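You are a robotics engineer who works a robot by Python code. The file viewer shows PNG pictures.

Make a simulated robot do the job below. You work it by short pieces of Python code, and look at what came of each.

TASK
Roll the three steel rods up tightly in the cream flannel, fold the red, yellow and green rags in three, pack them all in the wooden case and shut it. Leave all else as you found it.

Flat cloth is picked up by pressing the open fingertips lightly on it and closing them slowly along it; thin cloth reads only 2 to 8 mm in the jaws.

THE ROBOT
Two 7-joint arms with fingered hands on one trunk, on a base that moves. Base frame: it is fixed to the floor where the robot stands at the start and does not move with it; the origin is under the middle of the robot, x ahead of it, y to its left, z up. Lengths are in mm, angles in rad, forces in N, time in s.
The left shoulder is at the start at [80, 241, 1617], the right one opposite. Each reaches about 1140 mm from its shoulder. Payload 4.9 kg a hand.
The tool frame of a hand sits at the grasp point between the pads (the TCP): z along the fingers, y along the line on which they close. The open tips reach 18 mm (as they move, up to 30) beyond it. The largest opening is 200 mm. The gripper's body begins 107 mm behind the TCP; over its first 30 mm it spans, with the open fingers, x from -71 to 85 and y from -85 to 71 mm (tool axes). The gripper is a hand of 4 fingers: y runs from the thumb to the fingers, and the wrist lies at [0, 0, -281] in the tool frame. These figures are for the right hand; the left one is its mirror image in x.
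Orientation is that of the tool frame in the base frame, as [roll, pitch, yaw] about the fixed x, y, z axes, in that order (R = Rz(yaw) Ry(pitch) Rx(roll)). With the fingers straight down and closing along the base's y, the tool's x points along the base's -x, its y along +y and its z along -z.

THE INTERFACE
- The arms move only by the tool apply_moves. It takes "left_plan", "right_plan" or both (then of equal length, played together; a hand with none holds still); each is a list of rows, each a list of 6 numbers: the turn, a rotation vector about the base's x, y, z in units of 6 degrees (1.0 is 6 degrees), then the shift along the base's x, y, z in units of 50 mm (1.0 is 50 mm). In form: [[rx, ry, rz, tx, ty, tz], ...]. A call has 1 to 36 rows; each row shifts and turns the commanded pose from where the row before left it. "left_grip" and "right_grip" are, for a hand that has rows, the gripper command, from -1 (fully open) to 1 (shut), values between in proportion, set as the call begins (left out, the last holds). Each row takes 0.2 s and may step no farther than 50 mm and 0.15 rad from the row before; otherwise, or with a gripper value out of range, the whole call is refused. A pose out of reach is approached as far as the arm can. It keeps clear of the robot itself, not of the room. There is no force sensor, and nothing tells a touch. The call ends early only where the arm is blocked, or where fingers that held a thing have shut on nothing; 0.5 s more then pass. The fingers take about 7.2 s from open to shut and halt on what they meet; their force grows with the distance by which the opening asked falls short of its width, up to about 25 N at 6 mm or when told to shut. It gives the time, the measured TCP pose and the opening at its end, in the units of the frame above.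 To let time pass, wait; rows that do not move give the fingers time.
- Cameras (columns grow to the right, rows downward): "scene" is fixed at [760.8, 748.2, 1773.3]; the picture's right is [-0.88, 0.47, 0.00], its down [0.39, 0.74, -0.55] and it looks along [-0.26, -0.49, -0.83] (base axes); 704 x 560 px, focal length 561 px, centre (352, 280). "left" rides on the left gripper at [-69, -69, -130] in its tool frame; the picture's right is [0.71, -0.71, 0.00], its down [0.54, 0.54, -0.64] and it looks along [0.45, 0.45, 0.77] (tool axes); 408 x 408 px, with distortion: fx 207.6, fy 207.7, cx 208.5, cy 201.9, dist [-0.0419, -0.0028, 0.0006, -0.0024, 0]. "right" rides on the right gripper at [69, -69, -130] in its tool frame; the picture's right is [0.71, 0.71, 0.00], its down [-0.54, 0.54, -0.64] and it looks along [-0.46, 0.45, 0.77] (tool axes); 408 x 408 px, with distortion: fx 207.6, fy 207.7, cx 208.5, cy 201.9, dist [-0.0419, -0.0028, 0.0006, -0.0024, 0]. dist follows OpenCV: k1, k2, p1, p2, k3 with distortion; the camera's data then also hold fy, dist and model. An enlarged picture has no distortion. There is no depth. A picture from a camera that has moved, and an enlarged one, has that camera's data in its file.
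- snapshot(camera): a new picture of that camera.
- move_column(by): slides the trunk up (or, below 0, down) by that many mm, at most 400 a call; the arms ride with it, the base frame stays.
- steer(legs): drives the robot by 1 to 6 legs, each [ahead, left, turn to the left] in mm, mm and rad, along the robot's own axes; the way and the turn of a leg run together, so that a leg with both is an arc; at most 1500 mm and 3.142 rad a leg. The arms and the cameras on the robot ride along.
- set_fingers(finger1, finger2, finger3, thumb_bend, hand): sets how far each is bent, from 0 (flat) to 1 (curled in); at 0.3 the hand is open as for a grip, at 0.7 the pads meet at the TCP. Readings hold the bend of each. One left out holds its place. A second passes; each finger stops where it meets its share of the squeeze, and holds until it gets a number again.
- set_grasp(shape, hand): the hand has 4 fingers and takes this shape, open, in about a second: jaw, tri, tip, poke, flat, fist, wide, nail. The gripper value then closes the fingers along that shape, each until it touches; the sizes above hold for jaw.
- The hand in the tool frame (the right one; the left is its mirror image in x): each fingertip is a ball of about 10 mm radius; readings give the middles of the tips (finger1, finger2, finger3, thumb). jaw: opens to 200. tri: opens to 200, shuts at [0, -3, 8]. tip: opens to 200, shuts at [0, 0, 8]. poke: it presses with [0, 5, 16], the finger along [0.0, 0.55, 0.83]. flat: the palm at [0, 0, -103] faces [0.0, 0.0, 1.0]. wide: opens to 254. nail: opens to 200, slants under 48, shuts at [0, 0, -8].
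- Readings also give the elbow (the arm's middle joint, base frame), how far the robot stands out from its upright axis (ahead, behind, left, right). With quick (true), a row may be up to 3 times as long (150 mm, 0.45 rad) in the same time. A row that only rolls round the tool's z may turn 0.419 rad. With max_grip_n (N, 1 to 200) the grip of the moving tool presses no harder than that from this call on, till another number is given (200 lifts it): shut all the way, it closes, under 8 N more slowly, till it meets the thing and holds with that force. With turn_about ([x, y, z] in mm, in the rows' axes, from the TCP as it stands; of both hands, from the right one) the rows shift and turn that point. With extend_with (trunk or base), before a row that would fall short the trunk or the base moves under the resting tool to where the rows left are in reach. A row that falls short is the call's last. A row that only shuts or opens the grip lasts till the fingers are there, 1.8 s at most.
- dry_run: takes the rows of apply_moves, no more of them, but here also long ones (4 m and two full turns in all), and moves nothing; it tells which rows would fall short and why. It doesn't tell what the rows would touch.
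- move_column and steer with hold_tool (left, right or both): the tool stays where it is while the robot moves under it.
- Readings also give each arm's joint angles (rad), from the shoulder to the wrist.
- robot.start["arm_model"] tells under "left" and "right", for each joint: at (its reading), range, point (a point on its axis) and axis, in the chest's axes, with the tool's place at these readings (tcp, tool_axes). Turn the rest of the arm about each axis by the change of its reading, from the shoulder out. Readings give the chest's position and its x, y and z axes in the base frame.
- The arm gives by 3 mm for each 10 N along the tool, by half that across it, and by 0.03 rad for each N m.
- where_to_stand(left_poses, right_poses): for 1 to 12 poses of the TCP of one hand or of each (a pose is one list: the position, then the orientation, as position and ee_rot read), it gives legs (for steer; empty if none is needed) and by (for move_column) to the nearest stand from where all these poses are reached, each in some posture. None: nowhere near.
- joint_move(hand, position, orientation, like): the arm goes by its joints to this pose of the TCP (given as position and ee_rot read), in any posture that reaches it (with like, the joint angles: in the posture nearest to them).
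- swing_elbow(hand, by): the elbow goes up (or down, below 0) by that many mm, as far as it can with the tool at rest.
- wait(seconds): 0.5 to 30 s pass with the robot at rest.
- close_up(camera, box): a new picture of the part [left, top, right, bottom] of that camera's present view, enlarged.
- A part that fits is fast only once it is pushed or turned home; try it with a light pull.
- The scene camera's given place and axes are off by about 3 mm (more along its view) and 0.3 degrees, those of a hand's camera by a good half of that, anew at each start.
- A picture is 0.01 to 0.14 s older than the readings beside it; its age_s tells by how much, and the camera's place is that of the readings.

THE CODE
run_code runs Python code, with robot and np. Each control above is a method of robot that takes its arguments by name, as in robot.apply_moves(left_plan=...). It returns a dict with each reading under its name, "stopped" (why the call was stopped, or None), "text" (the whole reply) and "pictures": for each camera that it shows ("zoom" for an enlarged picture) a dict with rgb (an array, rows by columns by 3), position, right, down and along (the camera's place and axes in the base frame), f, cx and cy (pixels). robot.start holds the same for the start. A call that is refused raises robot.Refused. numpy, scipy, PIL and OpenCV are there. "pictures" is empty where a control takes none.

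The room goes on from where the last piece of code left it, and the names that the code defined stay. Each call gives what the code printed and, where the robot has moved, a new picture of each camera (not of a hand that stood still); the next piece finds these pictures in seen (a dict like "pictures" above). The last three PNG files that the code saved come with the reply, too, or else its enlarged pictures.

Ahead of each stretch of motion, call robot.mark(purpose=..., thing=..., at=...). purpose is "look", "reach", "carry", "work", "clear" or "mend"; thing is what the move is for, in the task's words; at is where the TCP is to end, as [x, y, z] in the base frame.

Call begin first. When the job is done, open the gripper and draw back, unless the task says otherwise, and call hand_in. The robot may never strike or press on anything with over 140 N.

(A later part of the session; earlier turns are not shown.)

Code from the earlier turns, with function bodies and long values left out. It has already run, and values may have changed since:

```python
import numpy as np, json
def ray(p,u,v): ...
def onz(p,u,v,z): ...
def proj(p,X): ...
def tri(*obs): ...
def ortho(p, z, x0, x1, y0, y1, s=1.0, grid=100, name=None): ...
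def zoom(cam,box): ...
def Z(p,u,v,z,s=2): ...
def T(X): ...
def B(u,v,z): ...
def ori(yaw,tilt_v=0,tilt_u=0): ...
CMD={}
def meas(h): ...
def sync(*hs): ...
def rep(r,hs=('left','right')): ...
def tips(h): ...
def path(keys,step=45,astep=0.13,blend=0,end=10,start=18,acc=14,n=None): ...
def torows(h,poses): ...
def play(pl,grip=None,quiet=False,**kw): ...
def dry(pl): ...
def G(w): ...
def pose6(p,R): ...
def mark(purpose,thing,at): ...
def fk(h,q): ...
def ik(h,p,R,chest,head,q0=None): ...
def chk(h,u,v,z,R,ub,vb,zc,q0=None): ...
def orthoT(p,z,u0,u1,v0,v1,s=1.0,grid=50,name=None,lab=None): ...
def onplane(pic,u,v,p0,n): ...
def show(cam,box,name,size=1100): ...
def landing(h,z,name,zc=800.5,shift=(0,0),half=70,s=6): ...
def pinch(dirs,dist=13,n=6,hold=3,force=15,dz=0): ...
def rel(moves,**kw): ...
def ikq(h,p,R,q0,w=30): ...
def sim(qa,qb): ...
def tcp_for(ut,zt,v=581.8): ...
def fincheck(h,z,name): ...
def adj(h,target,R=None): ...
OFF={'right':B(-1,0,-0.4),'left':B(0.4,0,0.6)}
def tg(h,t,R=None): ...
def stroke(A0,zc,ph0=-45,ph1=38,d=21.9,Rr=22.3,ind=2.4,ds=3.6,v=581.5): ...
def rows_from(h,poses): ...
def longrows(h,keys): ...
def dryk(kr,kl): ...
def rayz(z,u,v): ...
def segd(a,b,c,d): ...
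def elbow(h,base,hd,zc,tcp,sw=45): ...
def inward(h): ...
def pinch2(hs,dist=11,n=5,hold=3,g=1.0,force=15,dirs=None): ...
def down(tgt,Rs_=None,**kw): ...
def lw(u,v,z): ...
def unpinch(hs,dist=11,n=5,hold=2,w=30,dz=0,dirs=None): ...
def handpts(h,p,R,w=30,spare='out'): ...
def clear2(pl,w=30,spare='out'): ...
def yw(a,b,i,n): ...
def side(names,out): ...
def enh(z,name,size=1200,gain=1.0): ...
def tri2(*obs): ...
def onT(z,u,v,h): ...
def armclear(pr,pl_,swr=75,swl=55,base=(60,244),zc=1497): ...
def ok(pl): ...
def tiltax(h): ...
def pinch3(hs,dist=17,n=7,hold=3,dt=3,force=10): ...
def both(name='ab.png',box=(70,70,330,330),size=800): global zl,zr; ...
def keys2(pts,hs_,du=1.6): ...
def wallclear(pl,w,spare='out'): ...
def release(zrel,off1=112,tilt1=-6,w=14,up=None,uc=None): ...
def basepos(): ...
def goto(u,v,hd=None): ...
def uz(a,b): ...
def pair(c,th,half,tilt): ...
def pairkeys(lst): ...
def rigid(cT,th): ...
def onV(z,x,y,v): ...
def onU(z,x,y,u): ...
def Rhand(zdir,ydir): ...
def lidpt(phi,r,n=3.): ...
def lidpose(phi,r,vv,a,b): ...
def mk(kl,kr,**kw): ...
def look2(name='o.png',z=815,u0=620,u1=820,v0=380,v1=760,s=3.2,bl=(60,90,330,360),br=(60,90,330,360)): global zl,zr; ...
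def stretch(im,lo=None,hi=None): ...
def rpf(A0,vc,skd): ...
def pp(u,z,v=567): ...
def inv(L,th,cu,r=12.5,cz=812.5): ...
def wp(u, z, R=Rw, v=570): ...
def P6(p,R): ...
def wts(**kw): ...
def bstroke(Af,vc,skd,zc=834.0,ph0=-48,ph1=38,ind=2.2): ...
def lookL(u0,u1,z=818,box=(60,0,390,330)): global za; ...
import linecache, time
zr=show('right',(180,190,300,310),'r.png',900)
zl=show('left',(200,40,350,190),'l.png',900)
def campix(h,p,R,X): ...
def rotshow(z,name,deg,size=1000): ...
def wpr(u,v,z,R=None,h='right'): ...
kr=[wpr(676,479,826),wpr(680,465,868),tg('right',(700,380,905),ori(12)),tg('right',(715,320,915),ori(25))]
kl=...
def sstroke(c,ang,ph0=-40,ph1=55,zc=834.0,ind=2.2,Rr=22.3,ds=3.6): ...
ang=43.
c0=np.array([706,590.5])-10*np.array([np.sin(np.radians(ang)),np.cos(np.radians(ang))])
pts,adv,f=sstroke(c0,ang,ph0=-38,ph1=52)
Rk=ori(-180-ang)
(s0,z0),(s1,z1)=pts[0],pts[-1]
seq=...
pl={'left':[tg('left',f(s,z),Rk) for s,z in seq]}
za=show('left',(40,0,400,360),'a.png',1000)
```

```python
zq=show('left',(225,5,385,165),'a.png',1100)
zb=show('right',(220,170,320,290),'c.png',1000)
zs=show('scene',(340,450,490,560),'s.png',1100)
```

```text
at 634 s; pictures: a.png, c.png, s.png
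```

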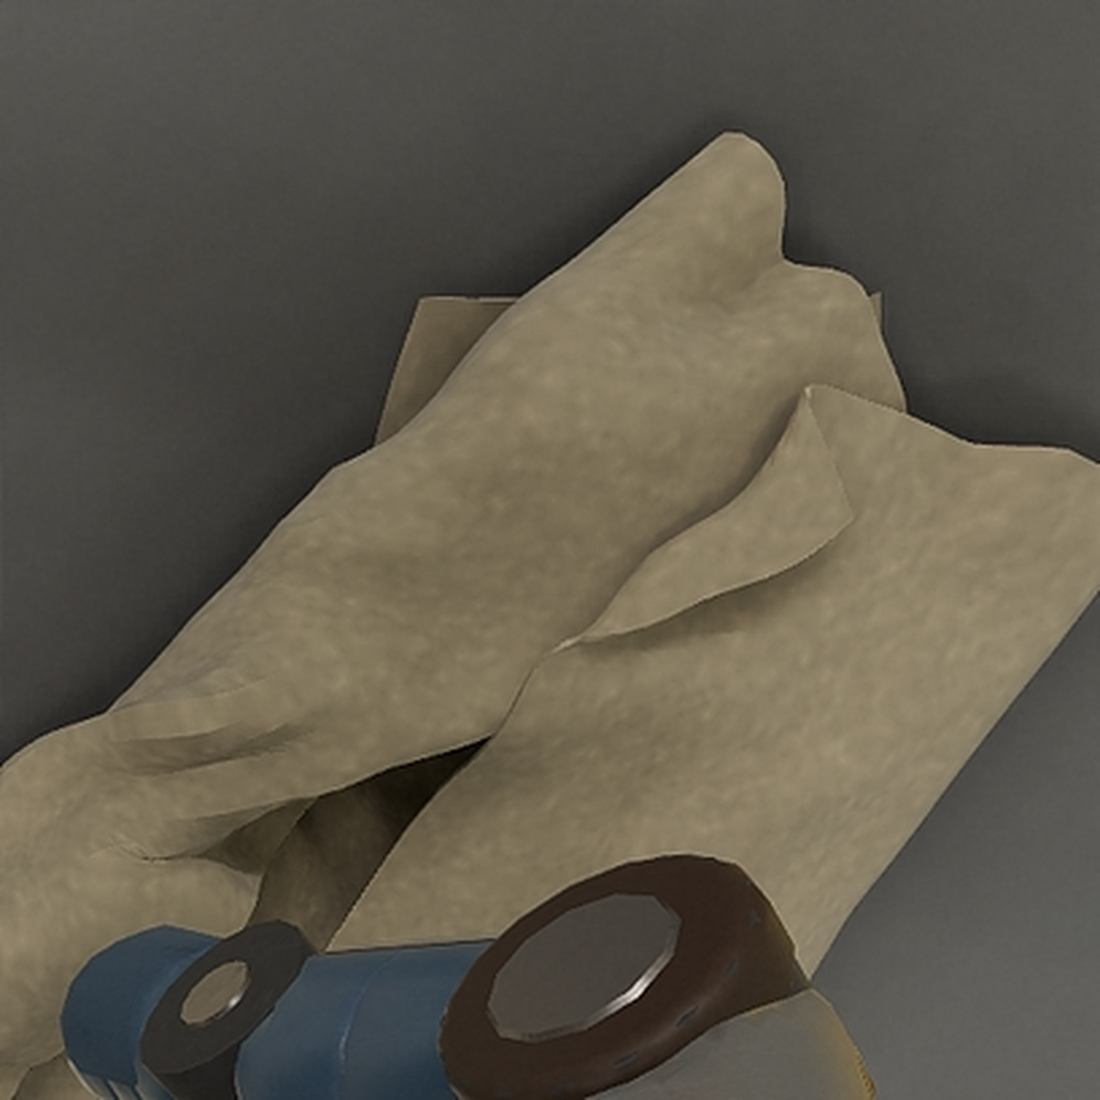

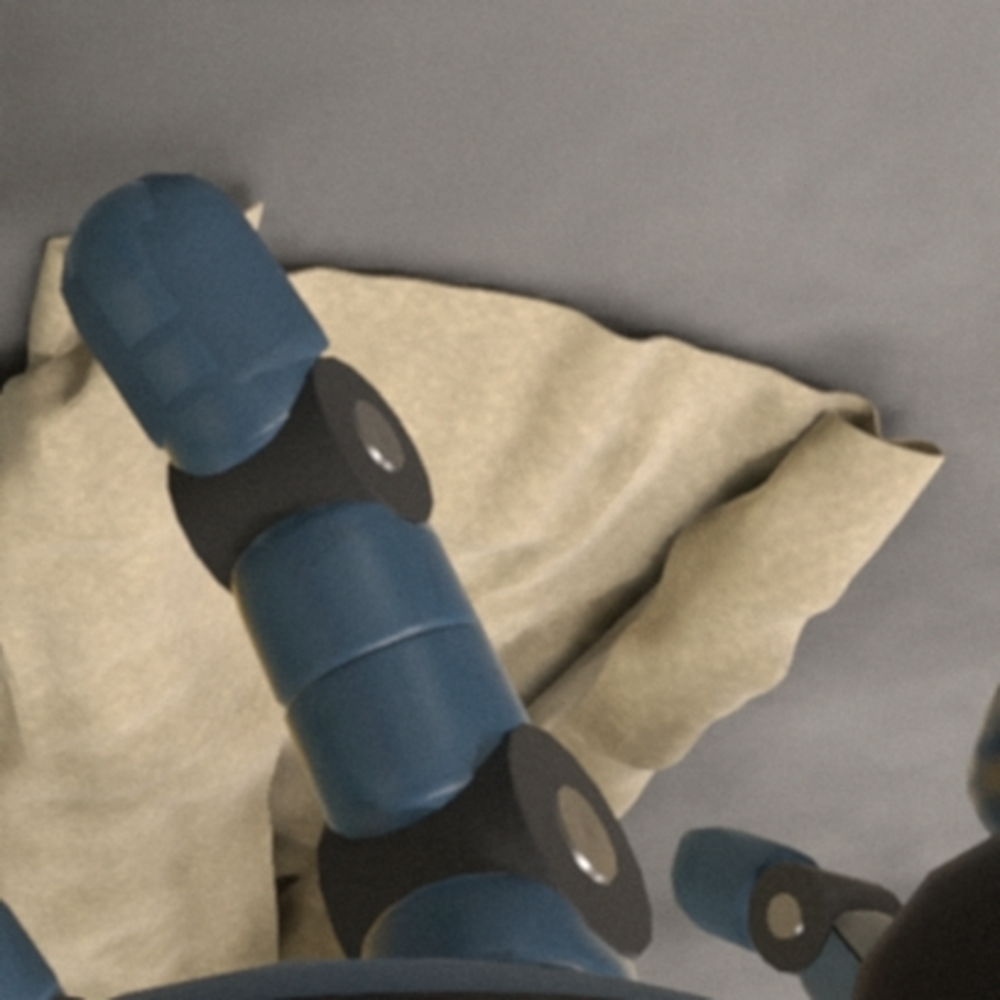

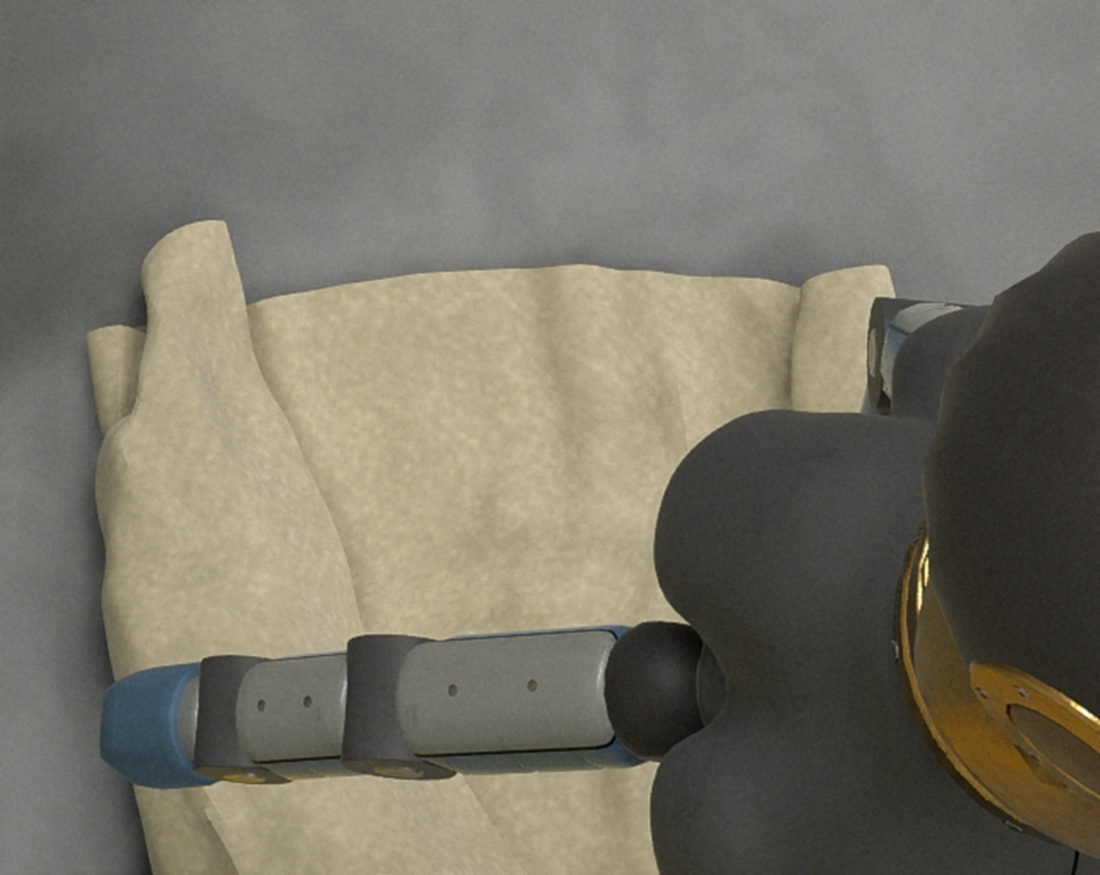

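```python
OFF['left']=meas('left')[0]-CMD['left'][0]
ang=44.; ax=np.array([np.sin(np.radians(ang)),np.cos(np.radians(ang))]); c0=np.array([660,590.3])+38*ax
pts,adv,f=sstroke(c0,ang,ph0=-45,ph1=55); Rk=ori(-180-ang)
(s0,z0),(s1,z1)=pts[0],pts[-1]
seq=[(s0-1,862),(s0-1,852),(s0,z0+17),(s0-.5,z0+9),(s0-1,z0+3)]+pts+[(s1+1,z1+6),(s1-1,z1+17),(s1-10,z1+33),(s1-24,z1+43)]
pl={'left':[tg('left',f(s,z),Rk) for s,z in seq]}
print(adv,len(seq),ok(pl),min(clear2(pl,90)),np.round(f(*seq[0])),np.round(f(*seq[-1])))
mark('mend','steel rod: roll it out of its winding',pl['left'][-1][0])
r=play(pl,grip={'left':G(88)})
za=show('left',(40,0,400,360),'a.png',1000)
stretch(orthoT(za,813,550,850,440,780,s=3.6,grid=20)).save('b.png')
```

```text
38.92084231947355 21 True 115 [698. 606. 870.] [663. 641. 873.]
left t=638.6 T [662.8 641.7 873.4] err [ 0.2  0.2 -0.8] rot err 0.3 w 87.9 tip bend [0.0, 0.52, 0.0, 0.52] q [0.489, 1.386, -2.189, 1.672, 1.278, -0.991, -0.998]
at 639 s; pictures: scene, left, a.png, b.png
```

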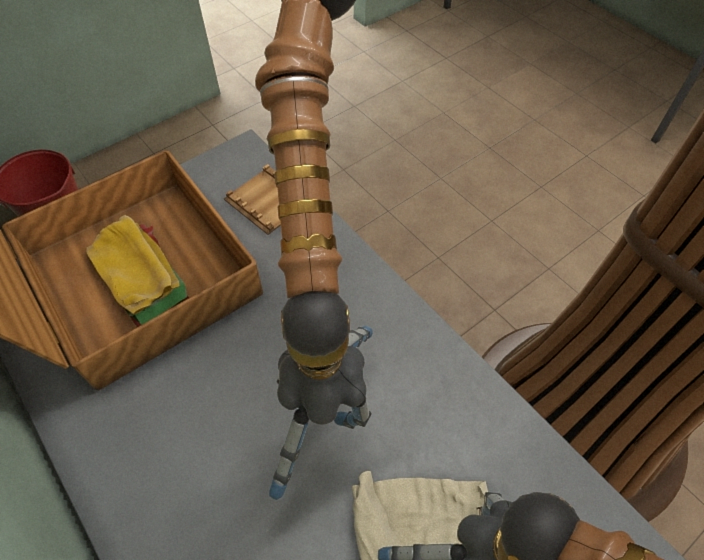

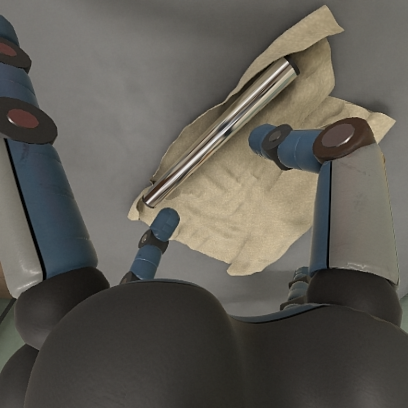

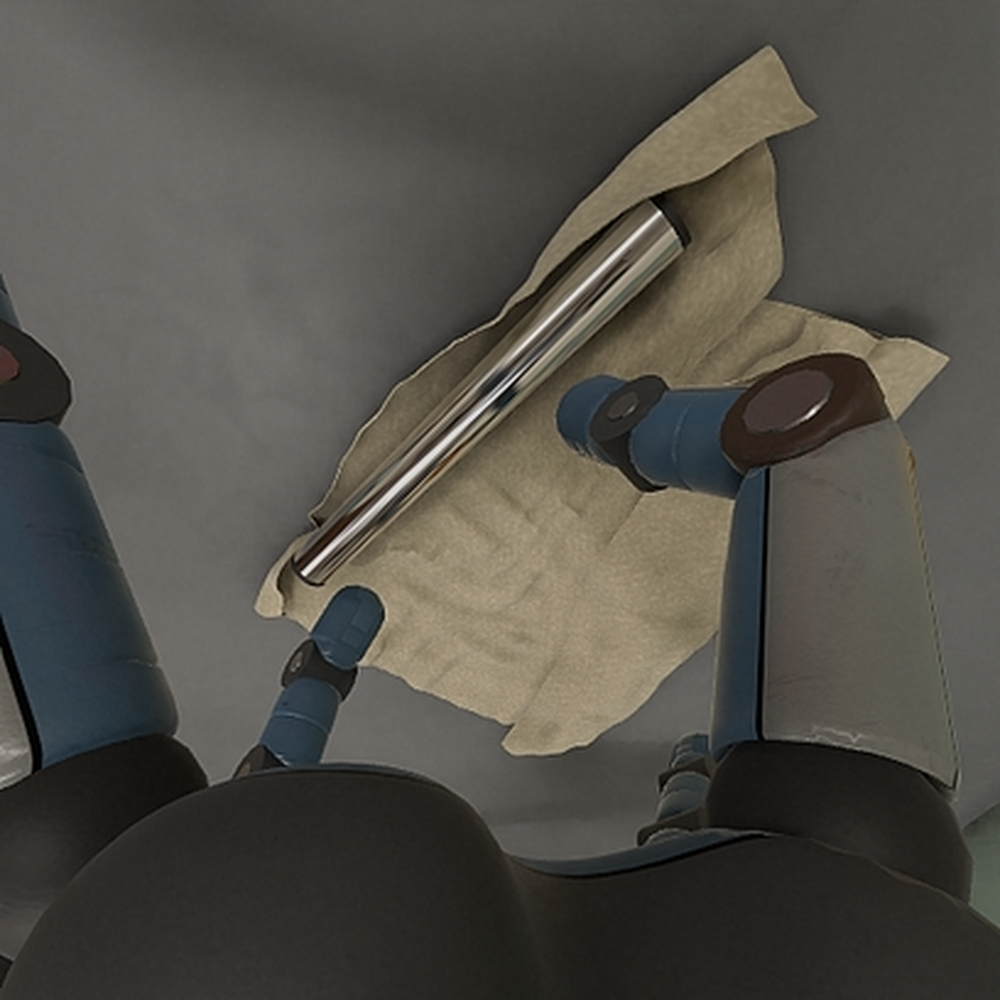

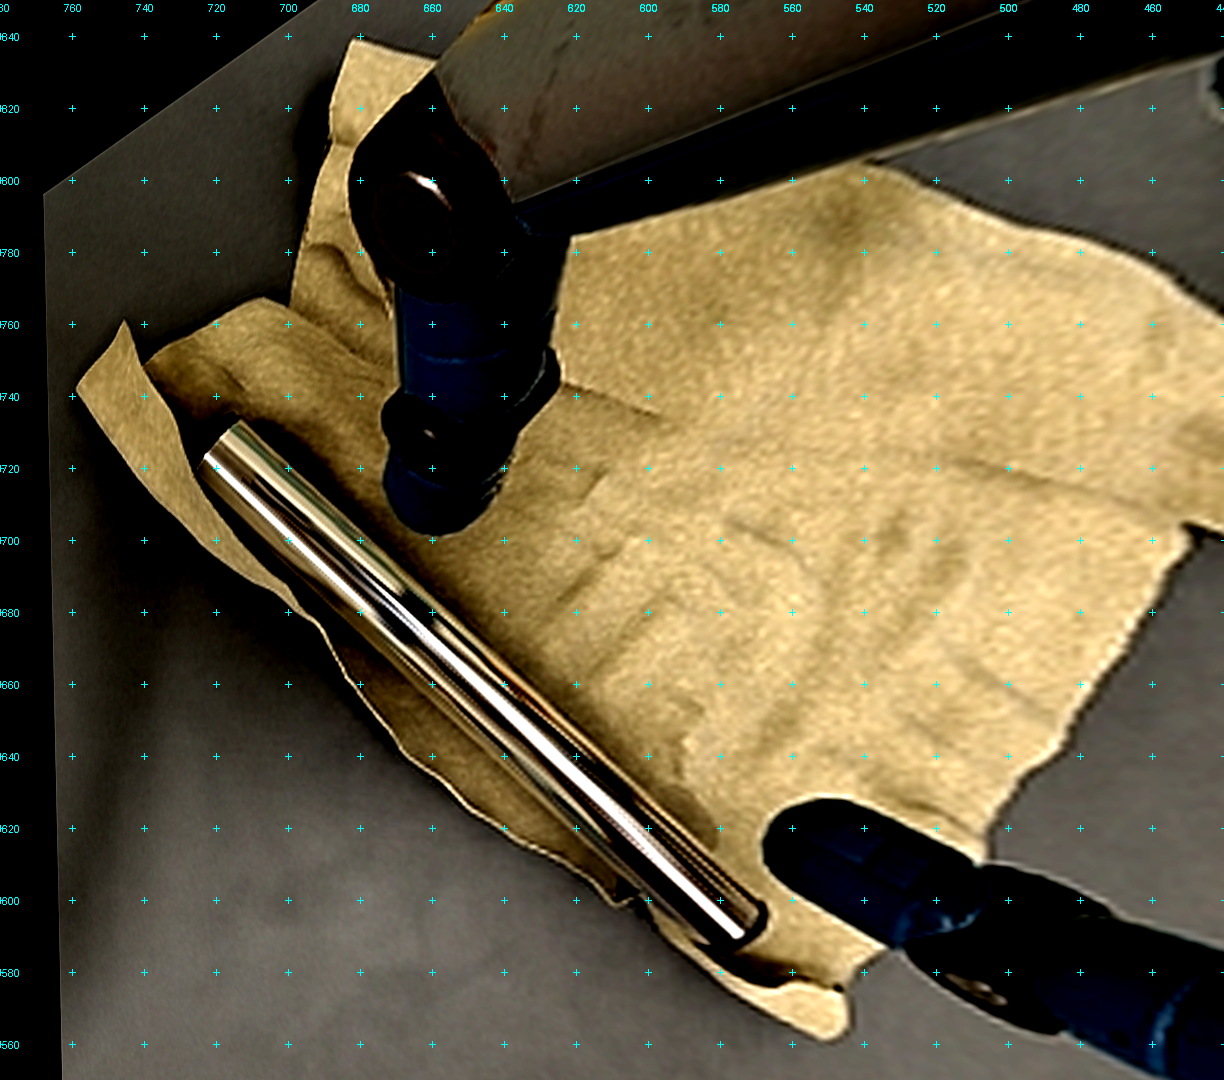

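```python
zq=show('left',(215,0,365,150),'a.png',1000)
zb=show('right',(200,160,340,300),'c.png',1000)
zs=show('scene',(340,450,510,560),'s.png',1200)
```

```text
at 639 s; pictures: a.png, c.png, s.png
```

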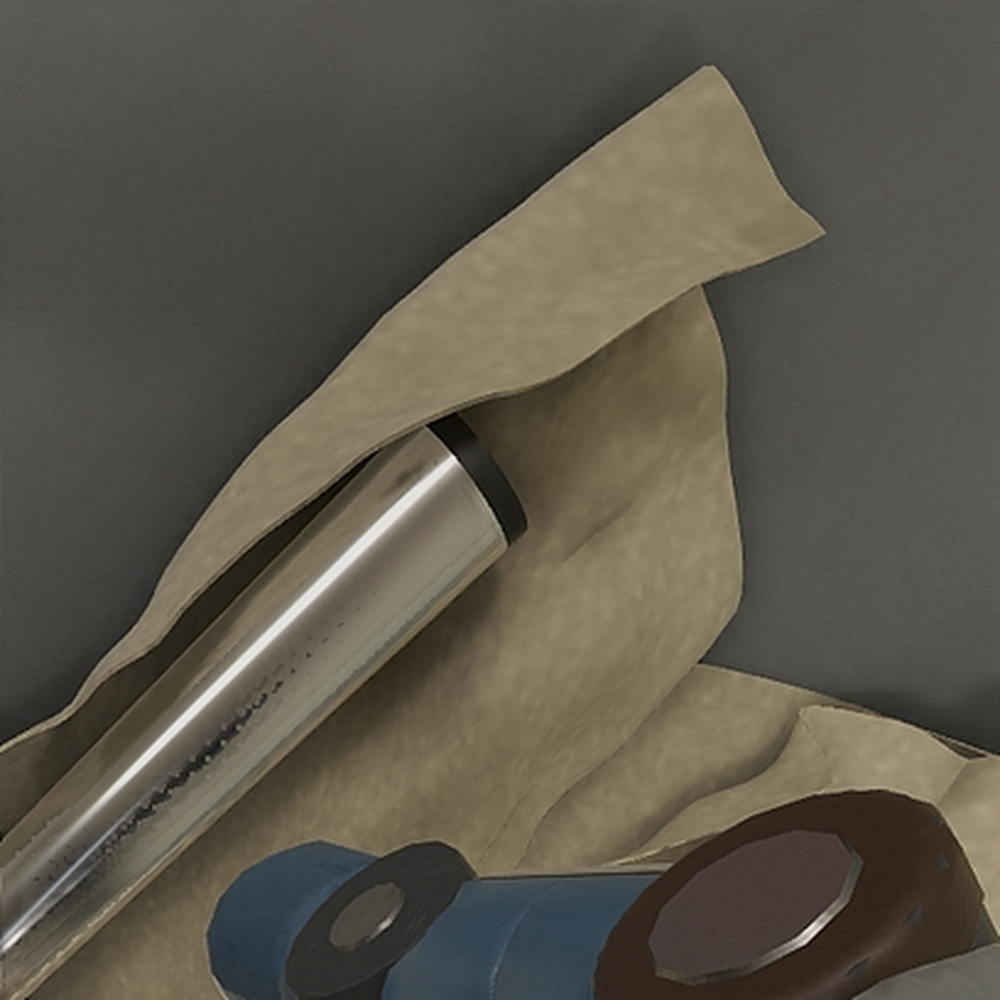

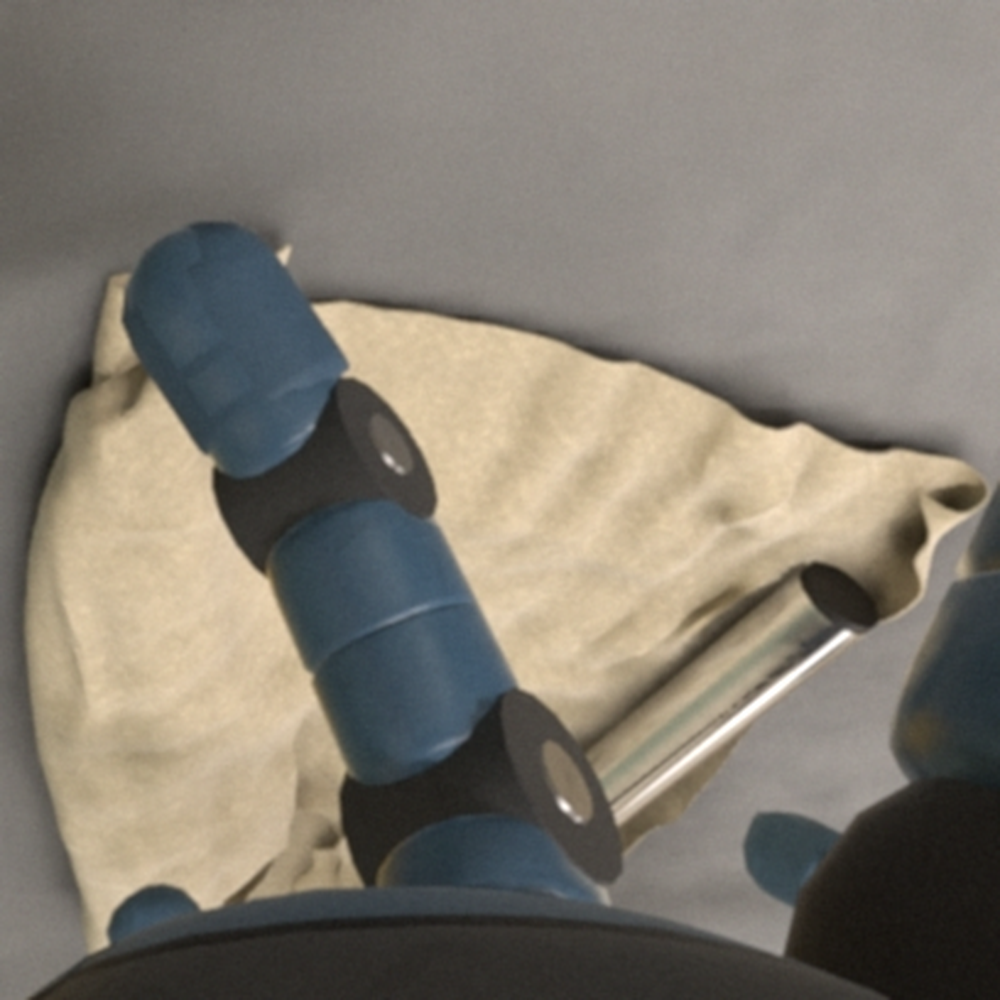

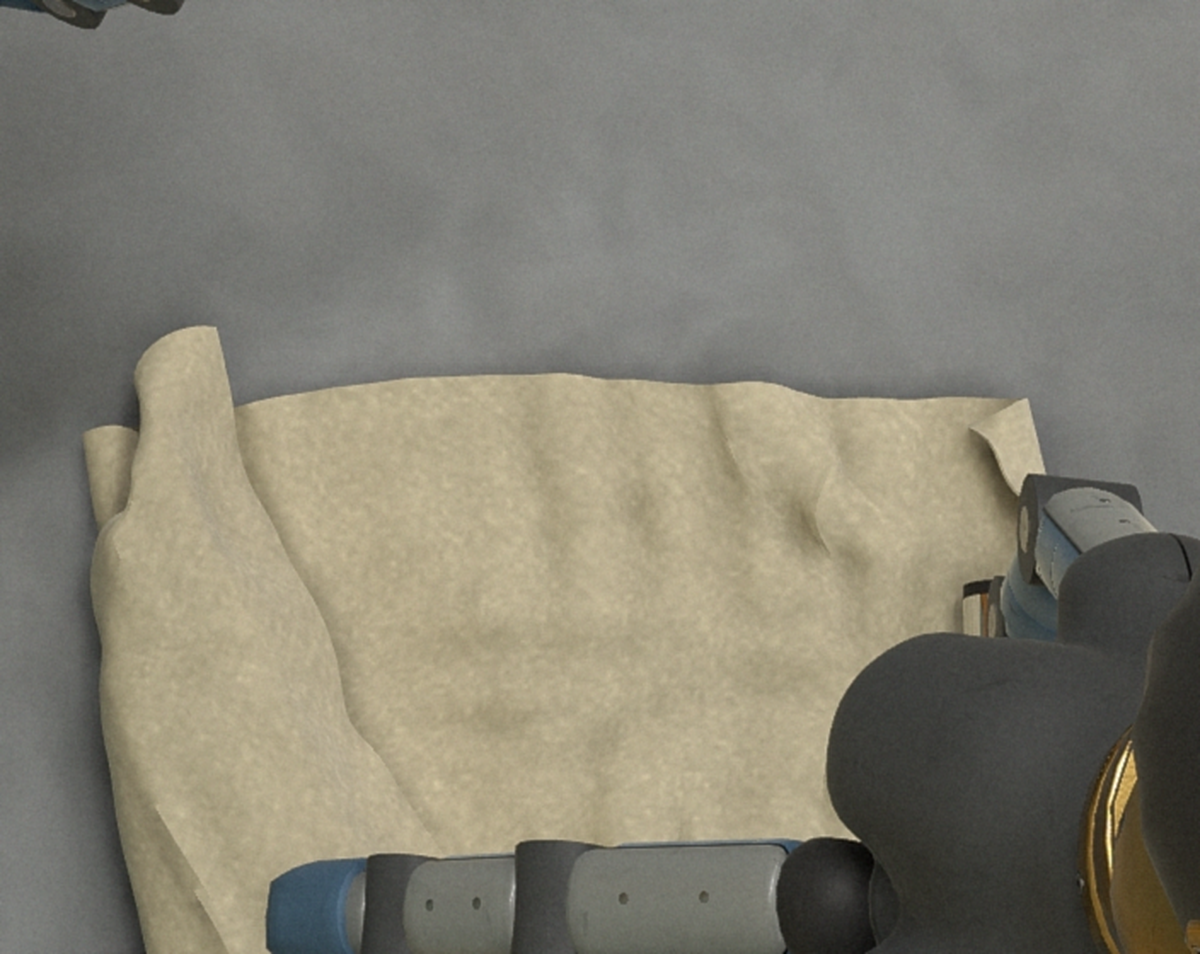

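```python
zq0=zq; zb0=zb; zs0=zs
RL=ori(-182); RR=ori(-38)
kl=[tg('left',(700,690,885),ori(-208)),tg('left',(740,740,880),ori(-188)),tg('left',(748,749,858),RL)]
kr=[tg('right',(650,410,905),ori(0)),tg('right',(580,525,885),ori(-32)),tg('right',(567,548,858),RR)]
pl=path({'left':kl,'right':kr},blend=14,step=30,start=12,end=6,acc=8)
print(len(pl['left']),ok(pl),clear2(pl,60))
mark('mend','cream flannel: corners of its near flap',pl['left'][-1][0])
r=play(pl,grip={'left':G(36),'right':G(26)})
both('ab.png',box=(110,80,290,260),size=800)
landing('left',zl,'b.png',zc=808,half=60,s=6); landing('right',zr,'c.png',zc=806,half=60,s=6)
```

```text
13 True [158, 159, 154, 137, 124, 113, 106, 104, 107, 114, 121, 125, 127]
left t=642.4 T [748.1 749.8 857.3] err [ 0.1  0.  -1.4] rot err 0.2 w 36.8 tip bend [0.0, 0.63, 0.0, 0.63] q [0.609, 1.333, -2.131, 1.435, 1.372, -0.995, -0.644]
right t=642.4 T [567.4 548.4 858.1] err [ 0.1  1.7 -0.5] rot err 0.1 w 25.8 tip bend [0.0, 0.65, 0.0, 0.65] q [0.459, 1.126, -2.04, 1.785, 1.0, -1.257, 0.614]
at 642 s; pictures: scene, right, left, ab.png, b.png, c.png
```

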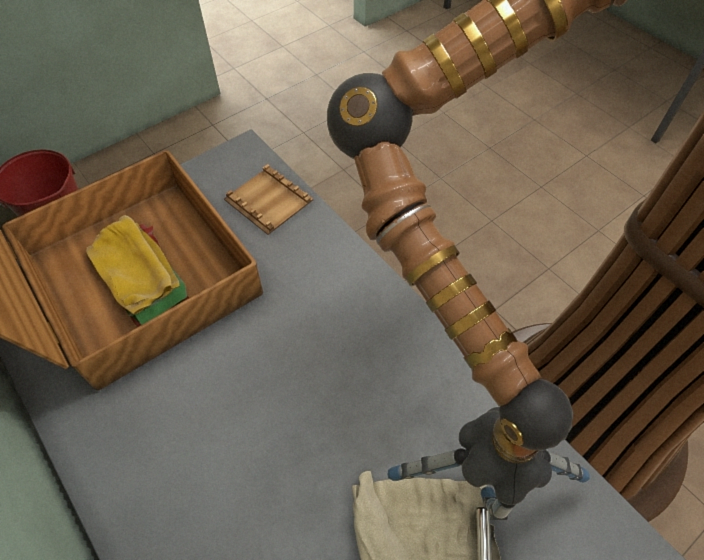

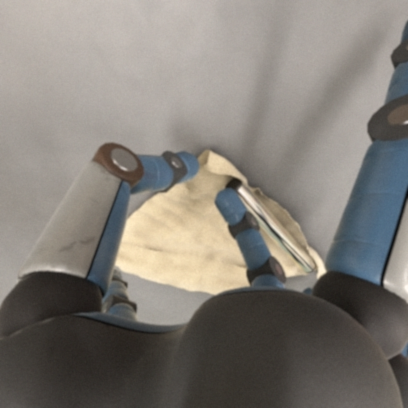

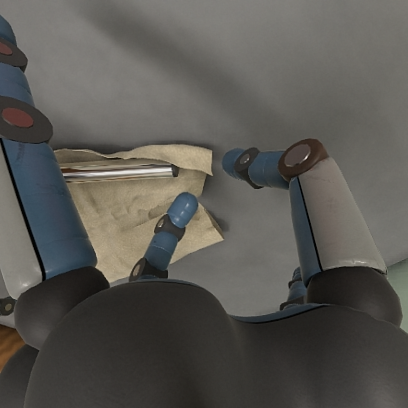

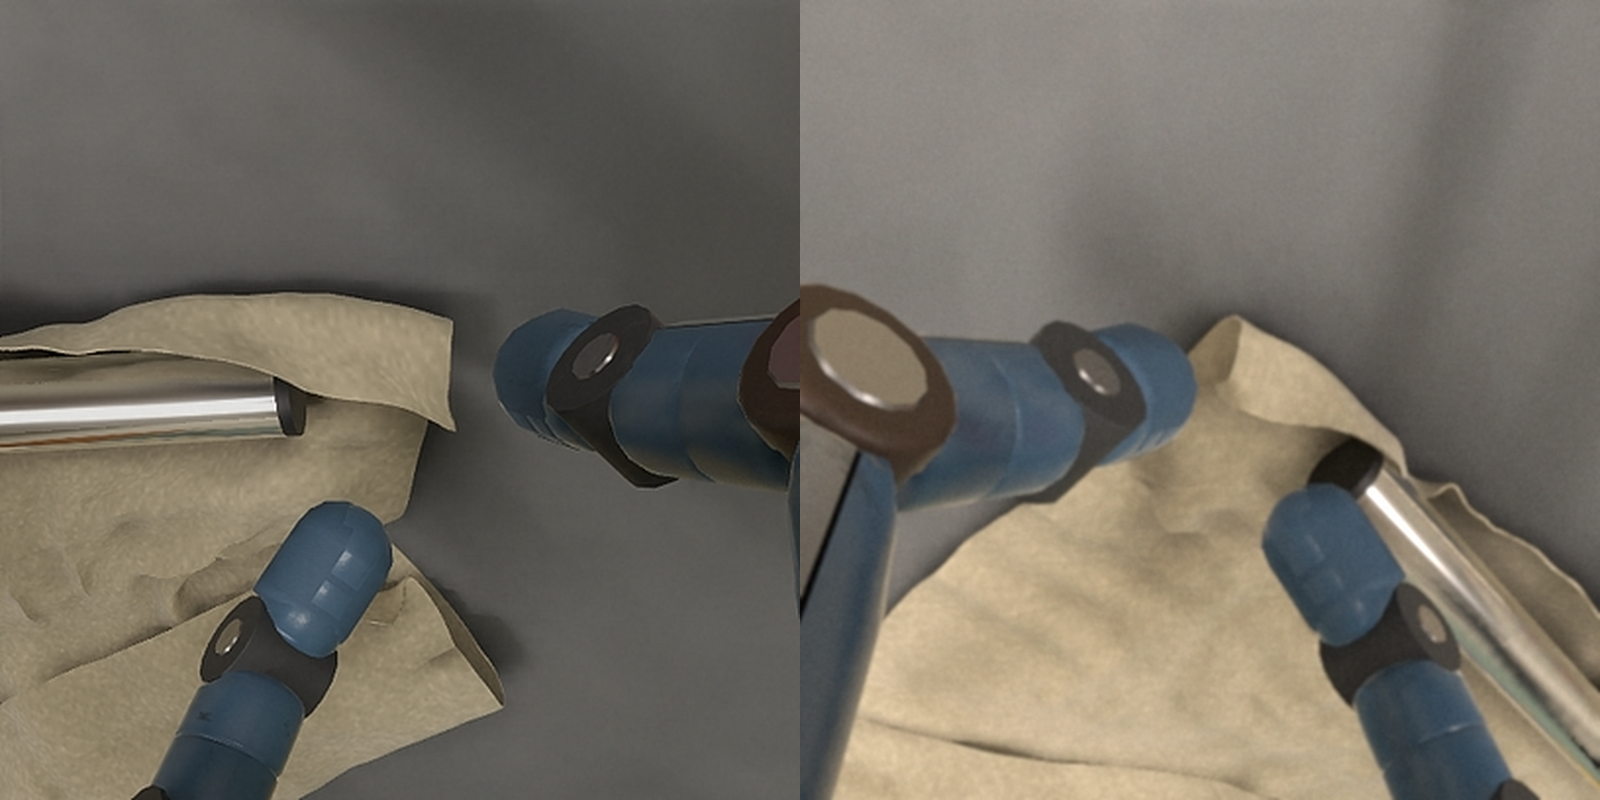

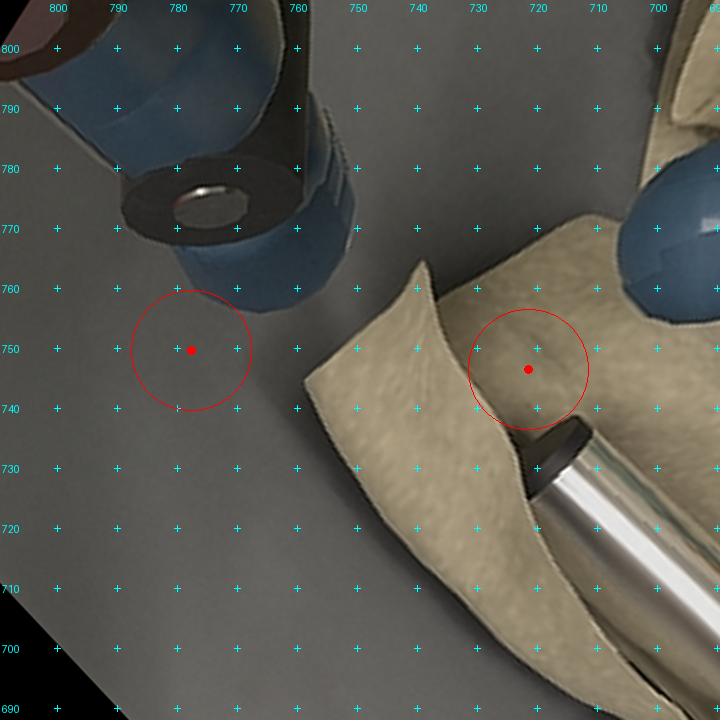

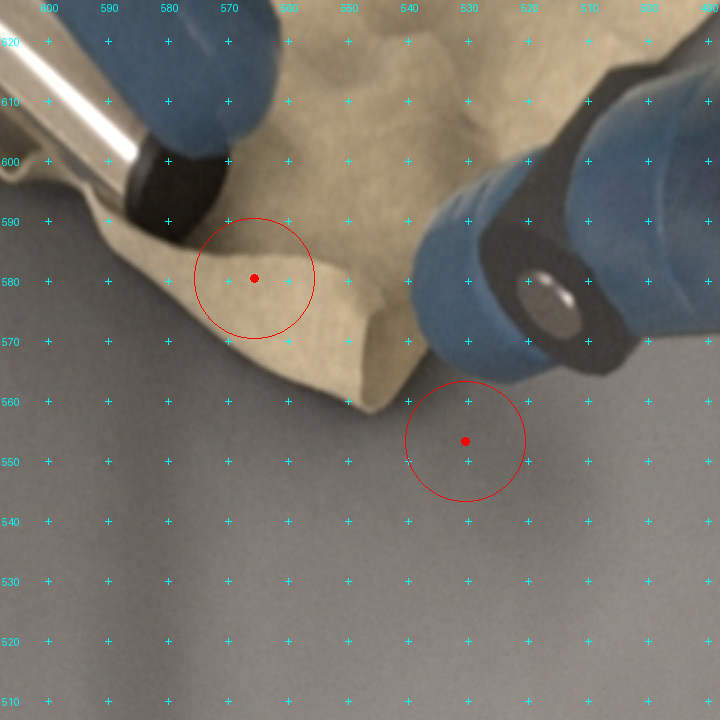

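```python
zl['k']=800/zl['rgb'].shape[0]; zr['k']=800/zr['rgb'].shape[0]
print('L corner',tri2((zq0,822,233),(zl,455,430)),'L fold',tri2((zq0,710,67),(zl,452,322)))
for h in ('left','right'): OFF[h]=meas(h)[0]-CMD[h][0]
mark('mend','cream flannel: corners of its near flap',B(748,748,818.5))
pl=path({'left':[tg('left',(748.5,752.5,830)),tg('left',(748.5,752.5,818.8))],'right':[tg('right',(566.5,547.5,830)),tg('right',(566.5,547.5,818.4))]},blend=2,step=14,start=8,end=3,acc=4)
r=play(pl,quiet=True)
print(np.round(tips('left')[[1,3]],1),np.round(tips('right')[[1,3]],1))
pl={}
for h,dd in (('left',10),('right',4)):
    p,R=CMD[h];d=inward(h)
    pl[h]=[(p+d*dd*min(1,(i+1)/5),R) for i in range(8)]
r=play(pl,grip={'left':1.0,'right':1.0},max_grip_n=12)
print(np.round(tips('left'),1),np.round(tips('right'),1))
both('ab.png',box=(110,80,290,260),size=800)
```

```text
L corner (array([757.7, 745.2, 820.3]), [0.8, 0.8]) L fold (array([743.9, 759.2, 809.2]), [0.3, 0.3])
[[747.  723.5 811.7]
 [750.2 779.7 812.1]] [[579.5 564.1 812.9]
 [552.7 530.7 811.1]]
left t=646.0 T [748.6 741.8 821.4] err [ 0.5 -0.7  1.2] rot err 0.2 w 0.0 tip bend [0.0, 0.69, 0.0, 0.7] q [0.571, 1.274, -2.142, 1.347, 1.358, -0.965, -0.667]
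right t=646.0 T [568.8 550.7 821.7] err [-0.1  1.7  2.8] rot err 0.2 w 0.0 tip bend [0.16, 0.7, 0.15, 0.7] q [0.438, 1.084, -2.065, 1.703, 0.976, -1.208, 0.59]
[[603.8 746.5 833.4]
 [747.7 730.  811. ]
 [891.5 737.3 832.5]
 [748.5 748.1 811.8]] [[466.1 631.  823.2]
 [573.  555.1 811.1]
 [672.1 469.7 822.8]
 [564.3 545.  812.2]]
at 646 s; pictures: scene, right, left, ab.png
```

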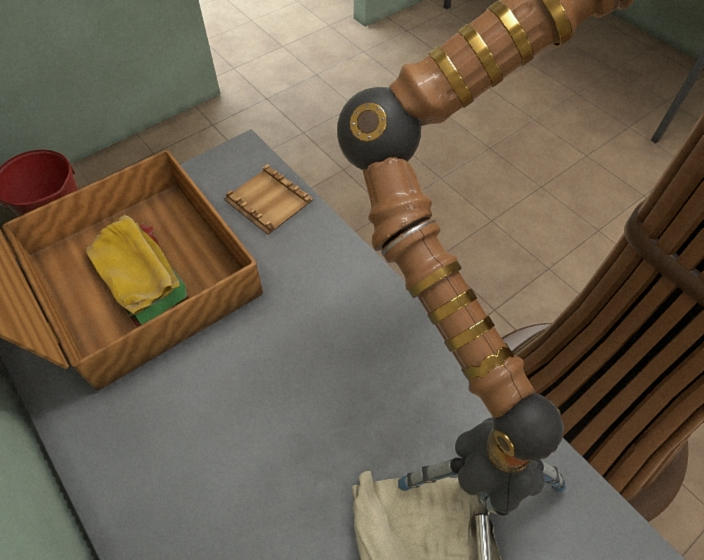

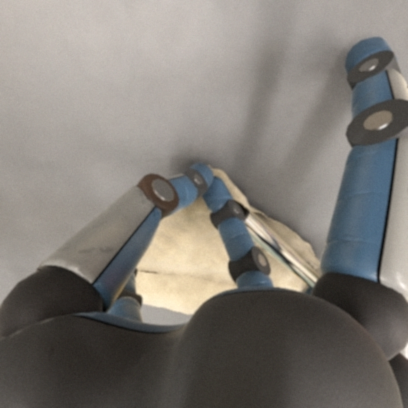

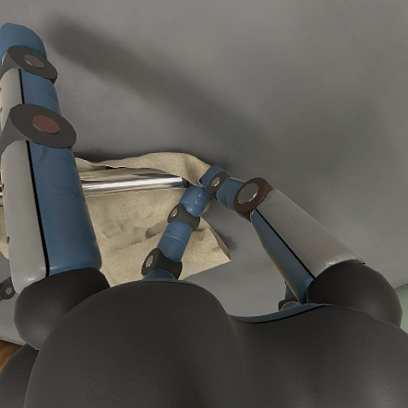

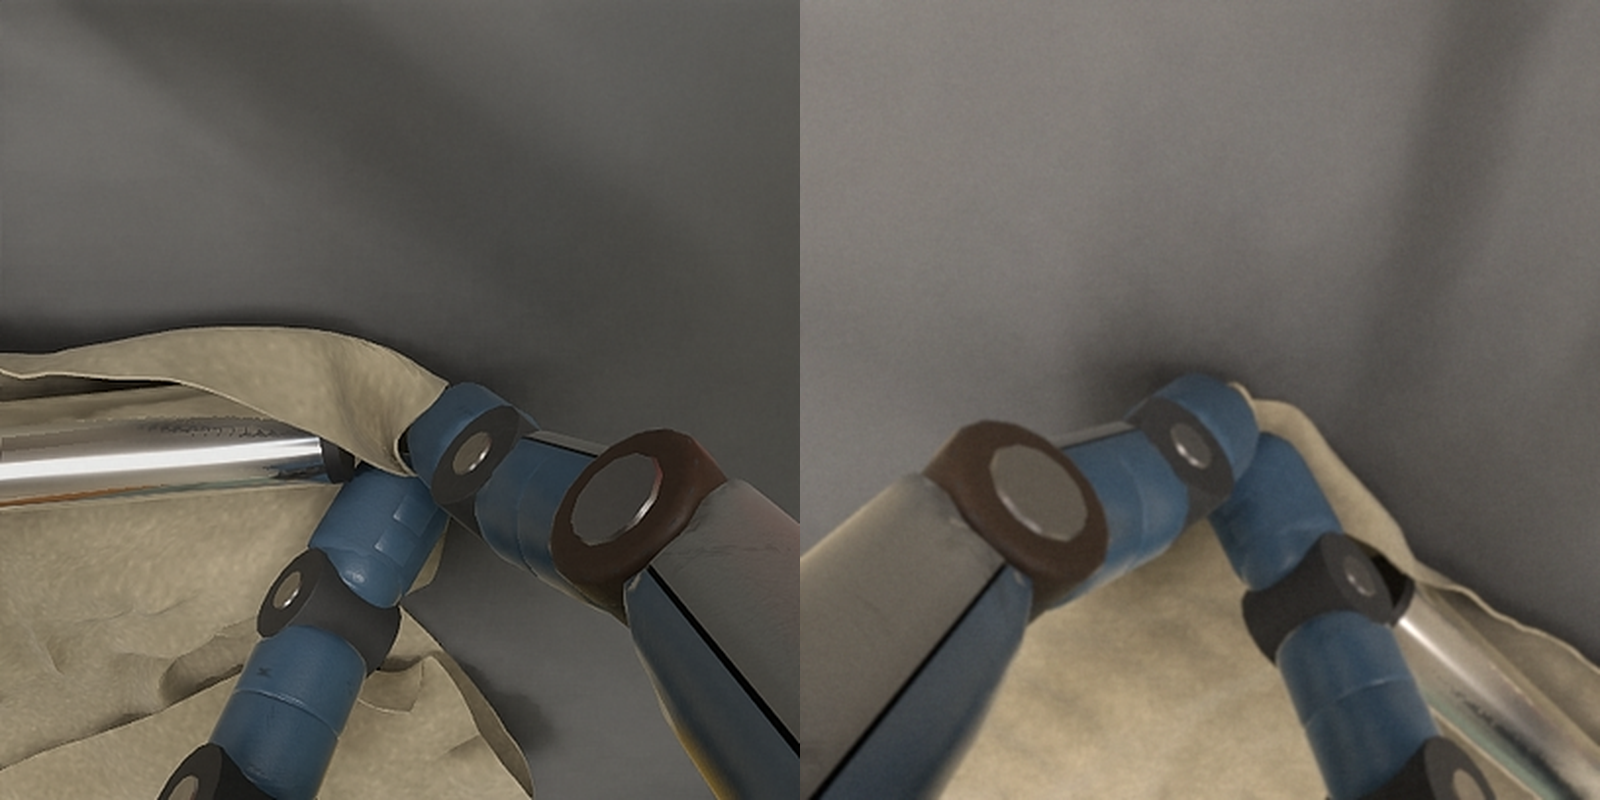

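```python
def cf(c,ang):
    a=np.array([np.sin(np.radians(ang)),np.cos(np.radians(ang))]); n=np.array([-a[1],a[0]])
    return lambda s,t,z:(c[0]+s*n[0]+t*a[0],c[1]+s*n[1]+t*a[1],z)
F=cf((772,576),17.)
kl=[tg('left',(746,746,834),ori(-182)),tg('left',(725,752,843),ori(-185)),tg('left',(680,750,843),ori(-191)),tg('left',F(160,114,838),ori(-196))]
kr=[tg('right',(568,548,828),ori(-37)),tg('right',(563,533,834),ori(-33)),tg('right',(557,505,836),ori(-25)),tg('right',F(174,-152,834),ori(-18))]
pl=path({'left':kl,'right':kr},blend=5,step=10,start=4,end=5,acc=3)
print(len(pl['left']),ok(pl),min(clear2(pl,4,'in')),np.round(F(160,114,838)),np.round(F(174,-152,834)))
mark('mend','cream flannel: spread its near flap',pl['left'][-1][0])
r=play(pl)
both('ab.png',box=(40,60,370,390),size=800)
zs=show('scene',(340,430,530,560),'s.png',1200)
```

```text
14 True 128 [652. 732. 838.] [561. 482. 834.]
left t=649.7 T [652.7 731.7 838.1] err [ 0.5 -0.1 -1.3] rot err 0.1 w 0.0 tip bend [0.26, 0.68, 0.26, 0.7] q [0.663, 1.34, -2.241, 1.682, 1.196, -0.955, -0.621]
right t=649.7 T [560.8 481.8 833.7] err [-0.3  1.9 -0.8] rot err 0.3 w 0.0 tip bend [0.14, 0.7, 0.12, 0.7] q [0.555, 1.199, -2.187, 1.824, 0.998, -1.121, 0.264]
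at 650 s; pictures: scene, right, left, ab.png, s.png
```

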